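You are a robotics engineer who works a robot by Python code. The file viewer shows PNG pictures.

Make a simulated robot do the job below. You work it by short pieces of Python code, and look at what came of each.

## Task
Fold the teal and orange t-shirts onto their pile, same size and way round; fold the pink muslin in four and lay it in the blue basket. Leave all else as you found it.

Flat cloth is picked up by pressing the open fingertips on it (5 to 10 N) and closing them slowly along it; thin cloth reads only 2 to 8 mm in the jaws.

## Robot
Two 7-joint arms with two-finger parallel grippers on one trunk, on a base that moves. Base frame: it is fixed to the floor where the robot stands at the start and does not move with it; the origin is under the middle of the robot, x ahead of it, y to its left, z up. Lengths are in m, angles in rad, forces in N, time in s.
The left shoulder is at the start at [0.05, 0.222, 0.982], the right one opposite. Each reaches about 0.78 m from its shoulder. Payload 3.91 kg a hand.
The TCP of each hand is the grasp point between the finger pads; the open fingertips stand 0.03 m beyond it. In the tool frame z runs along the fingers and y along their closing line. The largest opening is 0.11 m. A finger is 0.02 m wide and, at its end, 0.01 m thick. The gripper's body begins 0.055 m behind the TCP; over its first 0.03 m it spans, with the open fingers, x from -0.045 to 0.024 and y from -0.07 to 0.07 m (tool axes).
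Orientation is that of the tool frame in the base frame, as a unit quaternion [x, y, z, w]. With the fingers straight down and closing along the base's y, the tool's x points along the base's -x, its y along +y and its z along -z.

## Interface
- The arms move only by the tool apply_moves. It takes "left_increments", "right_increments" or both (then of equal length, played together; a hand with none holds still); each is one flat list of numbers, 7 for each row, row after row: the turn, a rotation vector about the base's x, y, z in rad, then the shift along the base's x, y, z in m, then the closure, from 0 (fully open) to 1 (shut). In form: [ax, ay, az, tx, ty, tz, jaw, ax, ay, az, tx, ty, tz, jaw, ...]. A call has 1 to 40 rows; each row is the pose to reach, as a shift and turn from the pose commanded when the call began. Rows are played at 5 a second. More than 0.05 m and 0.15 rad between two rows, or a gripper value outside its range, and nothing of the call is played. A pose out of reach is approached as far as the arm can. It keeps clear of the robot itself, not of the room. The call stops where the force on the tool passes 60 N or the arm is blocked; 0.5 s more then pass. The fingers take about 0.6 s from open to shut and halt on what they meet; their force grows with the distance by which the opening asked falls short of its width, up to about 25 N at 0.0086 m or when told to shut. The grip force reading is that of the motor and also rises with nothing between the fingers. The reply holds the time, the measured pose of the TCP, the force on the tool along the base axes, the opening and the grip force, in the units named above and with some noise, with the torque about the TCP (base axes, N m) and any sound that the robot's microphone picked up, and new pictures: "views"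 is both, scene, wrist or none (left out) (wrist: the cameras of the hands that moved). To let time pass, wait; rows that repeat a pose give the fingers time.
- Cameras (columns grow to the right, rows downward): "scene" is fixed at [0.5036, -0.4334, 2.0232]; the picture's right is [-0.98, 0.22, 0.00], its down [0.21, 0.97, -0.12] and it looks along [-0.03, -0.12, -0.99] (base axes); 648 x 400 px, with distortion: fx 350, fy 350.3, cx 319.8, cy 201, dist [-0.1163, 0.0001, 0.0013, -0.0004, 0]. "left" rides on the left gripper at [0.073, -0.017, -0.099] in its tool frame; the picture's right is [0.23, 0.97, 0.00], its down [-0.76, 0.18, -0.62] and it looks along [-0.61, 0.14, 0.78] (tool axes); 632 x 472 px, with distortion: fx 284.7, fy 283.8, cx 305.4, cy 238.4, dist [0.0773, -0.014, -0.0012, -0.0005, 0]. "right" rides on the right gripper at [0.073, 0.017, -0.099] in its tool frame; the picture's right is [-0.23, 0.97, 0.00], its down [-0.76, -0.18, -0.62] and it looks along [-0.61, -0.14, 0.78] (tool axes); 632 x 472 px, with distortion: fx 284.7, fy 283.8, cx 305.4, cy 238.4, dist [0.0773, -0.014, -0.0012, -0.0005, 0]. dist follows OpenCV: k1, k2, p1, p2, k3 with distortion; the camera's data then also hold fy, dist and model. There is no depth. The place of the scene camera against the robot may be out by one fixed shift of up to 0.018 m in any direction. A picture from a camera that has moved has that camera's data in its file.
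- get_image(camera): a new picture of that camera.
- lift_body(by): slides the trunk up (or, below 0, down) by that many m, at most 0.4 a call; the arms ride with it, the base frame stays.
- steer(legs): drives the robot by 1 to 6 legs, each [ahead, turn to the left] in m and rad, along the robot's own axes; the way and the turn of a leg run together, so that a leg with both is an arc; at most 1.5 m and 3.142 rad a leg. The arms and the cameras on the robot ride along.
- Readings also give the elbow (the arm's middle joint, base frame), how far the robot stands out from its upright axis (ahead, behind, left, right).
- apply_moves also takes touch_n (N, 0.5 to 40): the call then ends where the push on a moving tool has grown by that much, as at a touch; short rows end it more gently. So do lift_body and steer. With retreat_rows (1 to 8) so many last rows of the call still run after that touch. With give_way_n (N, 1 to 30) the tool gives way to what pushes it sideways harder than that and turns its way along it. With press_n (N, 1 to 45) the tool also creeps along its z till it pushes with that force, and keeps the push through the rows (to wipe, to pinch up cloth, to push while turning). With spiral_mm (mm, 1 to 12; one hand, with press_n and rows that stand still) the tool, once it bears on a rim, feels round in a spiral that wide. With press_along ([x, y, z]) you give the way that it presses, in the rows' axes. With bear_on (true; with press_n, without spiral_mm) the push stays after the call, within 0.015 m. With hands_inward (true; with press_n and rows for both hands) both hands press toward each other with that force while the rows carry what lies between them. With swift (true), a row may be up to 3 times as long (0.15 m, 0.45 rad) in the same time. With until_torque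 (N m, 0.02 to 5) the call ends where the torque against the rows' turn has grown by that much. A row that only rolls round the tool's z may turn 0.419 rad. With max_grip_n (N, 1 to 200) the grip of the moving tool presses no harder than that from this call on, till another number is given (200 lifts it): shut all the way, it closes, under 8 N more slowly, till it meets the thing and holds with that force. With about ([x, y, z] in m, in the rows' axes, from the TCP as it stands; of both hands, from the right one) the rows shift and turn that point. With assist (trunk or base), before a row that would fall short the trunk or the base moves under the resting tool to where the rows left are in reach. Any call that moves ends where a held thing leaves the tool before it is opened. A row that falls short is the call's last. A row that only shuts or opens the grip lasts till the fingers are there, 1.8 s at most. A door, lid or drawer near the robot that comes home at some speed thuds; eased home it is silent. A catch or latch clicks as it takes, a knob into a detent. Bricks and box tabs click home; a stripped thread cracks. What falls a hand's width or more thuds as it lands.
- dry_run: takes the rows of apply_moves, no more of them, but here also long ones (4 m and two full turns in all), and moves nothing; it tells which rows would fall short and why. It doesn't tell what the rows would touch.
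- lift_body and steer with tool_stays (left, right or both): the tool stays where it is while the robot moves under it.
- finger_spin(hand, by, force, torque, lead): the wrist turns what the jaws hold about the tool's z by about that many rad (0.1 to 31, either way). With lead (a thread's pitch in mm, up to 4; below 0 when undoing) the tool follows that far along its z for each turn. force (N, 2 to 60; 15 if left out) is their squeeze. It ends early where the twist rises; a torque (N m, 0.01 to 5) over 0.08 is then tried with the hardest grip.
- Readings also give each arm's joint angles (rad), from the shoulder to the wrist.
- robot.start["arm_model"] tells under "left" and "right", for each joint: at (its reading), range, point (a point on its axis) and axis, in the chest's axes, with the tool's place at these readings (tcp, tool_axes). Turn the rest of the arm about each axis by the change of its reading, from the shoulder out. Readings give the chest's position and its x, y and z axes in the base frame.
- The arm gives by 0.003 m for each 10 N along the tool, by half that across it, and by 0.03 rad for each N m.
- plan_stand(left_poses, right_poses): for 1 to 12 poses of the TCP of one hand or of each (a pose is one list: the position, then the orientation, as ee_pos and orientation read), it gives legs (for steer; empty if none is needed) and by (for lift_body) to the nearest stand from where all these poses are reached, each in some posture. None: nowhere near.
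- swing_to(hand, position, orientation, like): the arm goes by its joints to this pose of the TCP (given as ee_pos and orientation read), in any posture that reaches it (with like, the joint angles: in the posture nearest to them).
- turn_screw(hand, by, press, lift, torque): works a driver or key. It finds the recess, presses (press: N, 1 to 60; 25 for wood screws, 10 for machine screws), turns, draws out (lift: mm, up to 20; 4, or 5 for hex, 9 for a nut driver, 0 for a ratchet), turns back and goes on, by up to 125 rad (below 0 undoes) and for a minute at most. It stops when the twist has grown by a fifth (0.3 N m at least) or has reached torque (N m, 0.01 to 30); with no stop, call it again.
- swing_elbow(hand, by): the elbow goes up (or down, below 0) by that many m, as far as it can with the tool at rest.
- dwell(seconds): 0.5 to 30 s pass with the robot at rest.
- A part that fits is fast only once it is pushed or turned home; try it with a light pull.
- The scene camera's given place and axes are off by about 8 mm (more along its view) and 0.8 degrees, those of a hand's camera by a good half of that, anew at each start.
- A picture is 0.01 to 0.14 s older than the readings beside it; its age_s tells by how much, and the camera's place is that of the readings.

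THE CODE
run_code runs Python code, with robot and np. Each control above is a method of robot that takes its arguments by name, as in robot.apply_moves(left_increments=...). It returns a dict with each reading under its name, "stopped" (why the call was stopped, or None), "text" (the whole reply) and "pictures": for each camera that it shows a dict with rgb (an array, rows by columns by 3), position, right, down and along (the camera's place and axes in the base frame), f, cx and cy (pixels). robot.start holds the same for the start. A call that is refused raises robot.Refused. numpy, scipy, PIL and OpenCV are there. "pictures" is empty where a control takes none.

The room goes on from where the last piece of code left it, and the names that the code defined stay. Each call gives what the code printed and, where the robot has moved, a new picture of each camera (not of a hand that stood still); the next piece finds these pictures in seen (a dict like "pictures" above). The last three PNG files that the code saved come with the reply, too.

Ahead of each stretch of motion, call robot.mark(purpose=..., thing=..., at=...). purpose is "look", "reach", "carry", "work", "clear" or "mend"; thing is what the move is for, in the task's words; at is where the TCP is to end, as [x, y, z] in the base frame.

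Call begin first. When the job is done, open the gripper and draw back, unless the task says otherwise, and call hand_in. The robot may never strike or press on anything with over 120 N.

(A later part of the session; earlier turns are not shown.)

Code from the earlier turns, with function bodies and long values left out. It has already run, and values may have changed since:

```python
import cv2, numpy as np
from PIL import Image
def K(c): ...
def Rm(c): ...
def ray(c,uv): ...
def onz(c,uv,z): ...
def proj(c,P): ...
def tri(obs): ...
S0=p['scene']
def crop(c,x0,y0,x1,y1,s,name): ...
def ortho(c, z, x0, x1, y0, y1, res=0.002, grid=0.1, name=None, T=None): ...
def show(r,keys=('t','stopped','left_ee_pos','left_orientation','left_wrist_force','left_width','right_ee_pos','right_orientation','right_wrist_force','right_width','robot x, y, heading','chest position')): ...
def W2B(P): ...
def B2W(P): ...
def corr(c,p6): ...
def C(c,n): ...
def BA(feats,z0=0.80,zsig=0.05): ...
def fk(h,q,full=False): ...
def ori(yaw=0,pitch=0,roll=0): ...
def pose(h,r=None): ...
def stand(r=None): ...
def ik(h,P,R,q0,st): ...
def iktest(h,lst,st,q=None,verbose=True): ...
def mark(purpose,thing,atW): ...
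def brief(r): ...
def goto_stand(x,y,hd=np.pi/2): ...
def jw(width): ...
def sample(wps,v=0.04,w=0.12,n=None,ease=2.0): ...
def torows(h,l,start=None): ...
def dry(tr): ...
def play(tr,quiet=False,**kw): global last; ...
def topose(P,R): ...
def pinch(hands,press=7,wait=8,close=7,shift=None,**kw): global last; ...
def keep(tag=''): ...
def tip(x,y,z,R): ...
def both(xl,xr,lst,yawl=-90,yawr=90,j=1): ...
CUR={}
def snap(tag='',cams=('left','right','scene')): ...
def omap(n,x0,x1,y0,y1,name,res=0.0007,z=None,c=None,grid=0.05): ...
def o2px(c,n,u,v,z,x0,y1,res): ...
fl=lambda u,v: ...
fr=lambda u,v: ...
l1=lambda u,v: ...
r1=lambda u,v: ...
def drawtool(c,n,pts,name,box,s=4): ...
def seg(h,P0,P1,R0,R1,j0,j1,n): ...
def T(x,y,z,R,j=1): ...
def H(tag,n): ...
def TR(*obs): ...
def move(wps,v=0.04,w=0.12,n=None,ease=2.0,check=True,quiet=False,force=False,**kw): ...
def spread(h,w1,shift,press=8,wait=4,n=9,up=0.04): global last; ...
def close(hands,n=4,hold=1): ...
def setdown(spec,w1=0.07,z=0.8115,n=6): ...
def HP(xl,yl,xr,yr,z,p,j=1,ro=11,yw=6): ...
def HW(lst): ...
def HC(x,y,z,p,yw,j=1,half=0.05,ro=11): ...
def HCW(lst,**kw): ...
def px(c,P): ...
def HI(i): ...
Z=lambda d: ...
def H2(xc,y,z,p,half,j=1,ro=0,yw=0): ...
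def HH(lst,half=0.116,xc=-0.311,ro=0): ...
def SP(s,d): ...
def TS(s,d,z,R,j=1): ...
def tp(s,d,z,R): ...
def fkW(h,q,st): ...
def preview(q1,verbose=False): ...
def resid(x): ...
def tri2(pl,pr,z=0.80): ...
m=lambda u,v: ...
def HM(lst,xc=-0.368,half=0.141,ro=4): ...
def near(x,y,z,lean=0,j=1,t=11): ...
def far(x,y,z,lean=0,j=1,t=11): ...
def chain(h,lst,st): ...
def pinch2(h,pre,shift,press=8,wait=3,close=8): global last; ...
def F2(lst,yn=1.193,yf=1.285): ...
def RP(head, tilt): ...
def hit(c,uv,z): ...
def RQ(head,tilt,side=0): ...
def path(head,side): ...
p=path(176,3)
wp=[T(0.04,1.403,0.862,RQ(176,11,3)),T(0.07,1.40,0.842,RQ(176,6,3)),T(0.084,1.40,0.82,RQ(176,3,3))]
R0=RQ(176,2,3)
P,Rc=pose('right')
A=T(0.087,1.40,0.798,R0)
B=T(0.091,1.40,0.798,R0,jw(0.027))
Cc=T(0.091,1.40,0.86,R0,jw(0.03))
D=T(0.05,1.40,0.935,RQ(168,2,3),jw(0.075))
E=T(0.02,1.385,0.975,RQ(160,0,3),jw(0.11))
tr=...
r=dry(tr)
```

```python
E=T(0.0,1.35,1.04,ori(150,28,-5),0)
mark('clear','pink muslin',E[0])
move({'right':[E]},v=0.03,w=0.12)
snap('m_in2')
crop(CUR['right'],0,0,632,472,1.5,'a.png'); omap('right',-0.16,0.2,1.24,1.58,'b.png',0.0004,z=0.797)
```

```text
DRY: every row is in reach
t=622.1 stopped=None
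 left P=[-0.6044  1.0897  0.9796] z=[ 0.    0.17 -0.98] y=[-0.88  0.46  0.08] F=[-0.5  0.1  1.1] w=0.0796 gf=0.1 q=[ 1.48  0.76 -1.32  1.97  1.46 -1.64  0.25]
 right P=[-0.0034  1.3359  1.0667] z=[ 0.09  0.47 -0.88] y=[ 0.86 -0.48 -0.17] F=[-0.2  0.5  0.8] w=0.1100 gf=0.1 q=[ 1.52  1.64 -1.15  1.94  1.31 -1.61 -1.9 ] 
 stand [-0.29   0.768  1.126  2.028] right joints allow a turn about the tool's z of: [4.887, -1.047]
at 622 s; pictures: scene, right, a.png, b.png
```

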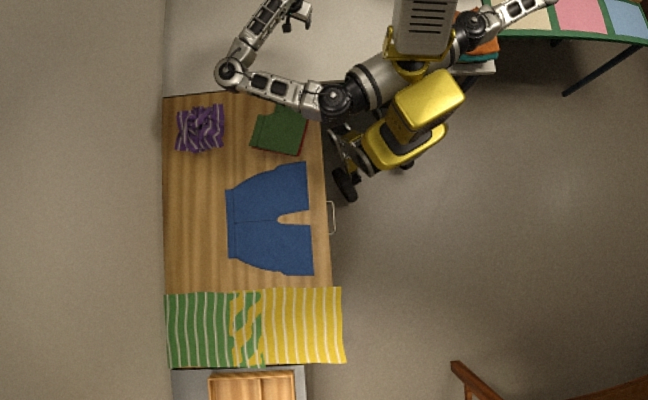

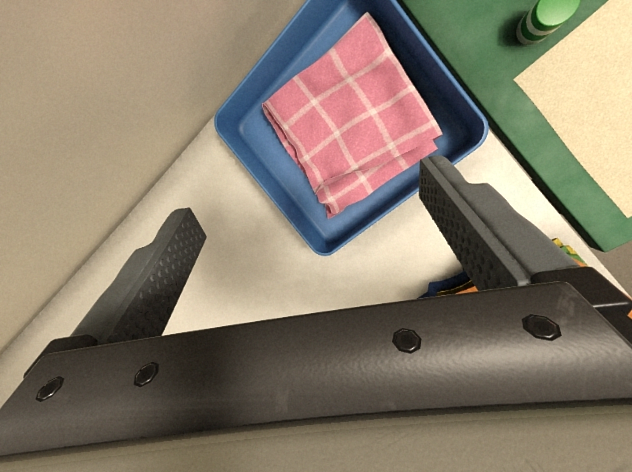

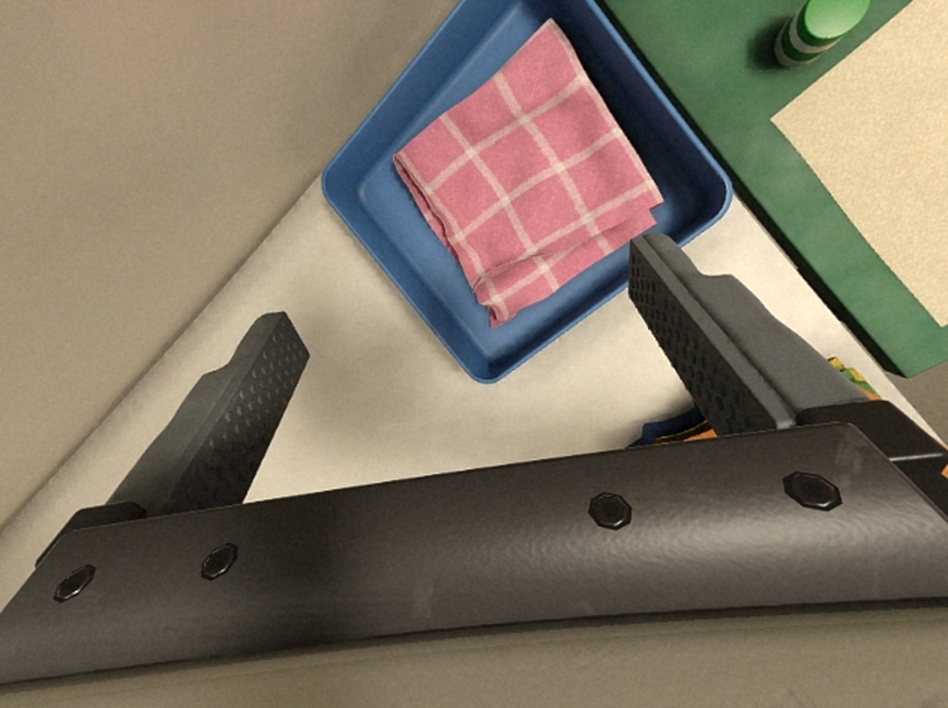

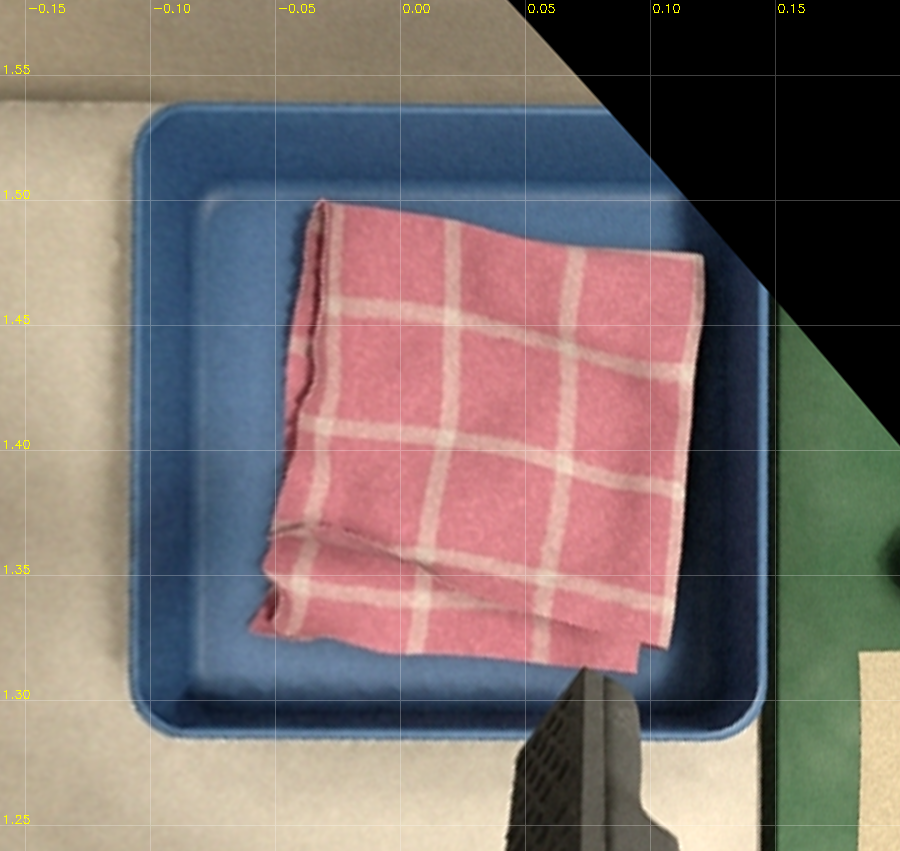

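```python
E=T(0.01,1.19,1.07,ori(155,6,0),0)
Pl,Rl=pose('left')
mark('clear','pink muslin',E[0])
move({'right':[E],'left':[(Pl+np.array([0,0,0.02]),Rl,0)]},v=0.03,w=0.12)
snap('final')
crop(CUR['right'],0,0,632,472,1.5,'a.png'); omap('right',-0.12,0.2,0.9,1.25,'b.png',0.0004,z=0.905)
a=np.hstack([S0['rgb'],CUR['scene']['rgb']]); Image.fromarray(a).save('c.png')
```

```text
DRY: every row is in reach
t=624.1 stopped=None
 left P=[-0.6043  1.0899  0.9998] z=[ 0.    0.17 -0.98] y=[-0.88  0.46  0.08] F=[-0.6 -0.5 -1.2] w=0.1086 gf=0.0 q=[ 1.51  0.75 -1.29  1.96  1.5  -1.67  0.25]
 right P=[0.0105 1.1866 1.0996] z=[ 0.    0.1  -0.99] y=[ 0.91 -0.42 -0.04] F=[0.2 1.5 1.5] w=0.1100 gf=0.0 q=[ 1.54  1.84 -0.93  2.1   1.83 -2.01 -1.93] 
 stand [-0.29   0.768  1.128  2.028] left joints allow a turn about the tool's z of: [3.142, -2.793] right joints allow a turn about the tool's z of: [5.236, -1.047]
at 624 s; pictures: scene, right, left, a.png, b.png, c.png
```

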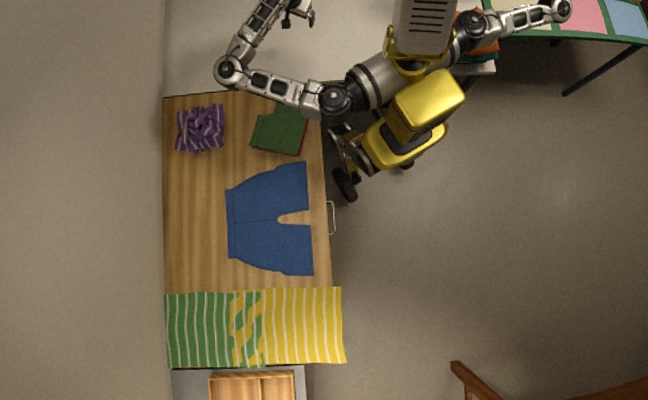

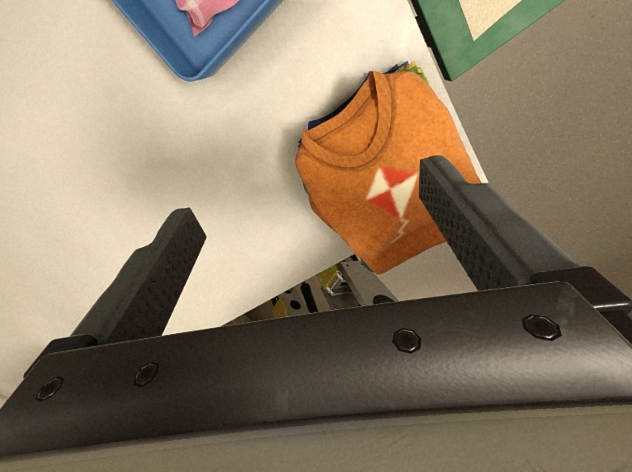

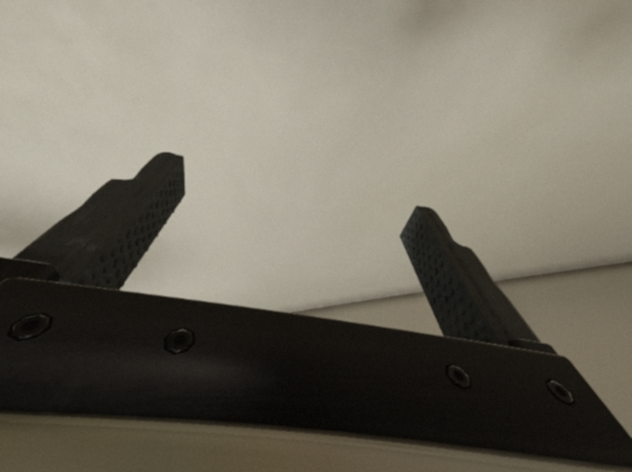

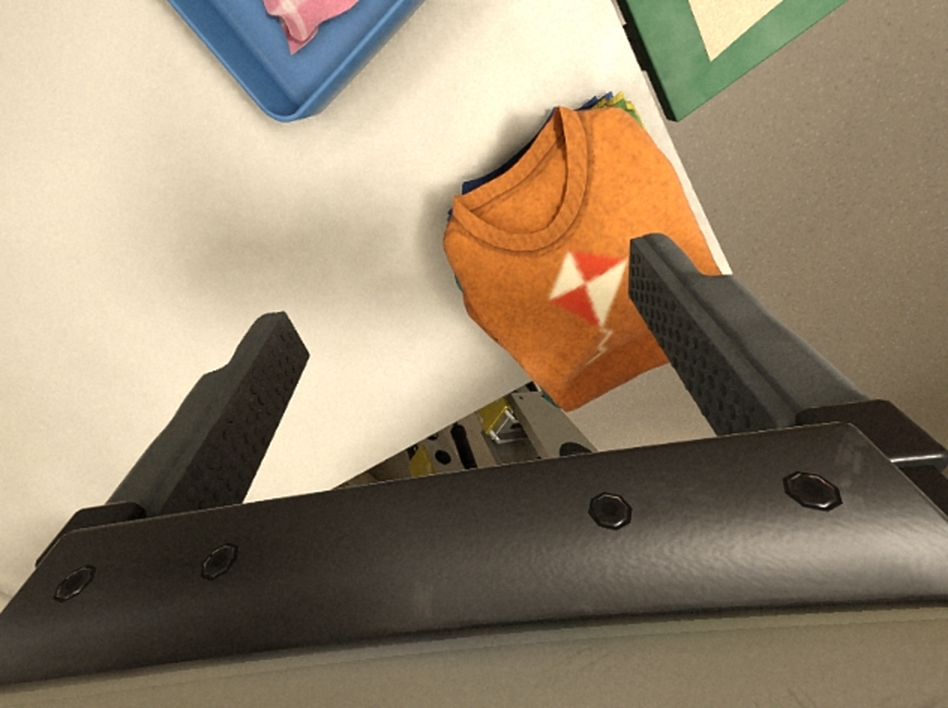

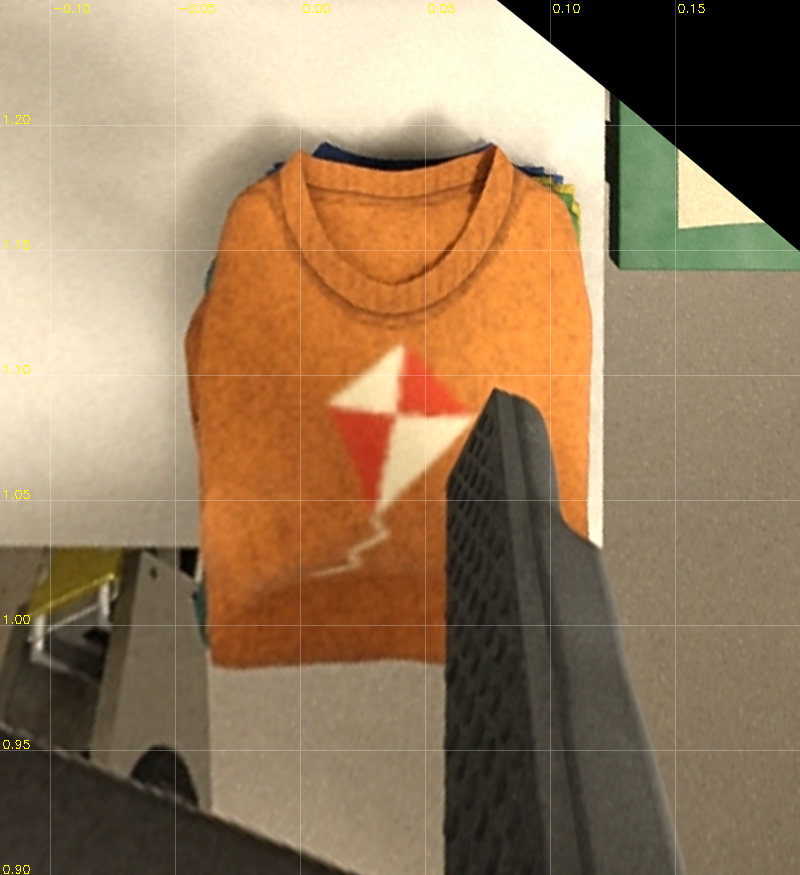

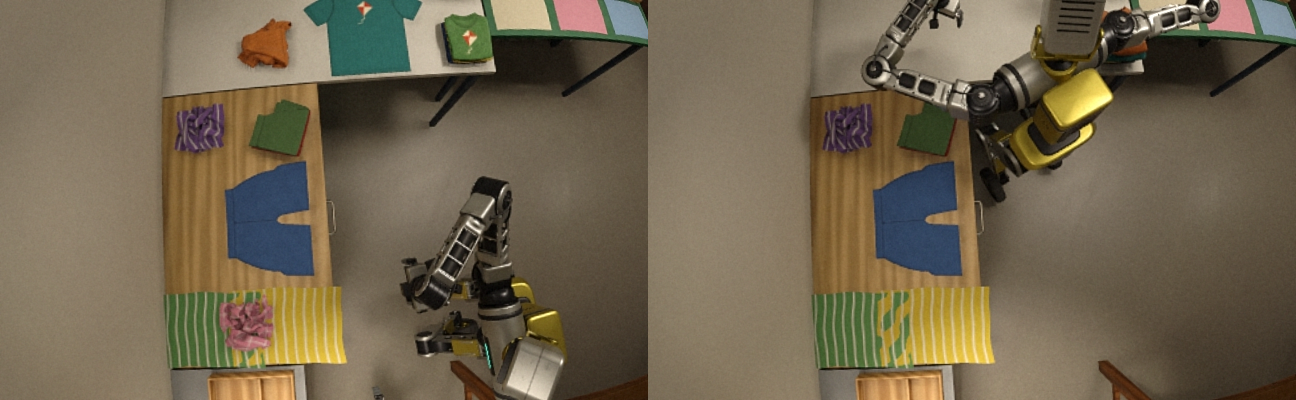

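Request:
hand_in()

```text
Handed in.
```

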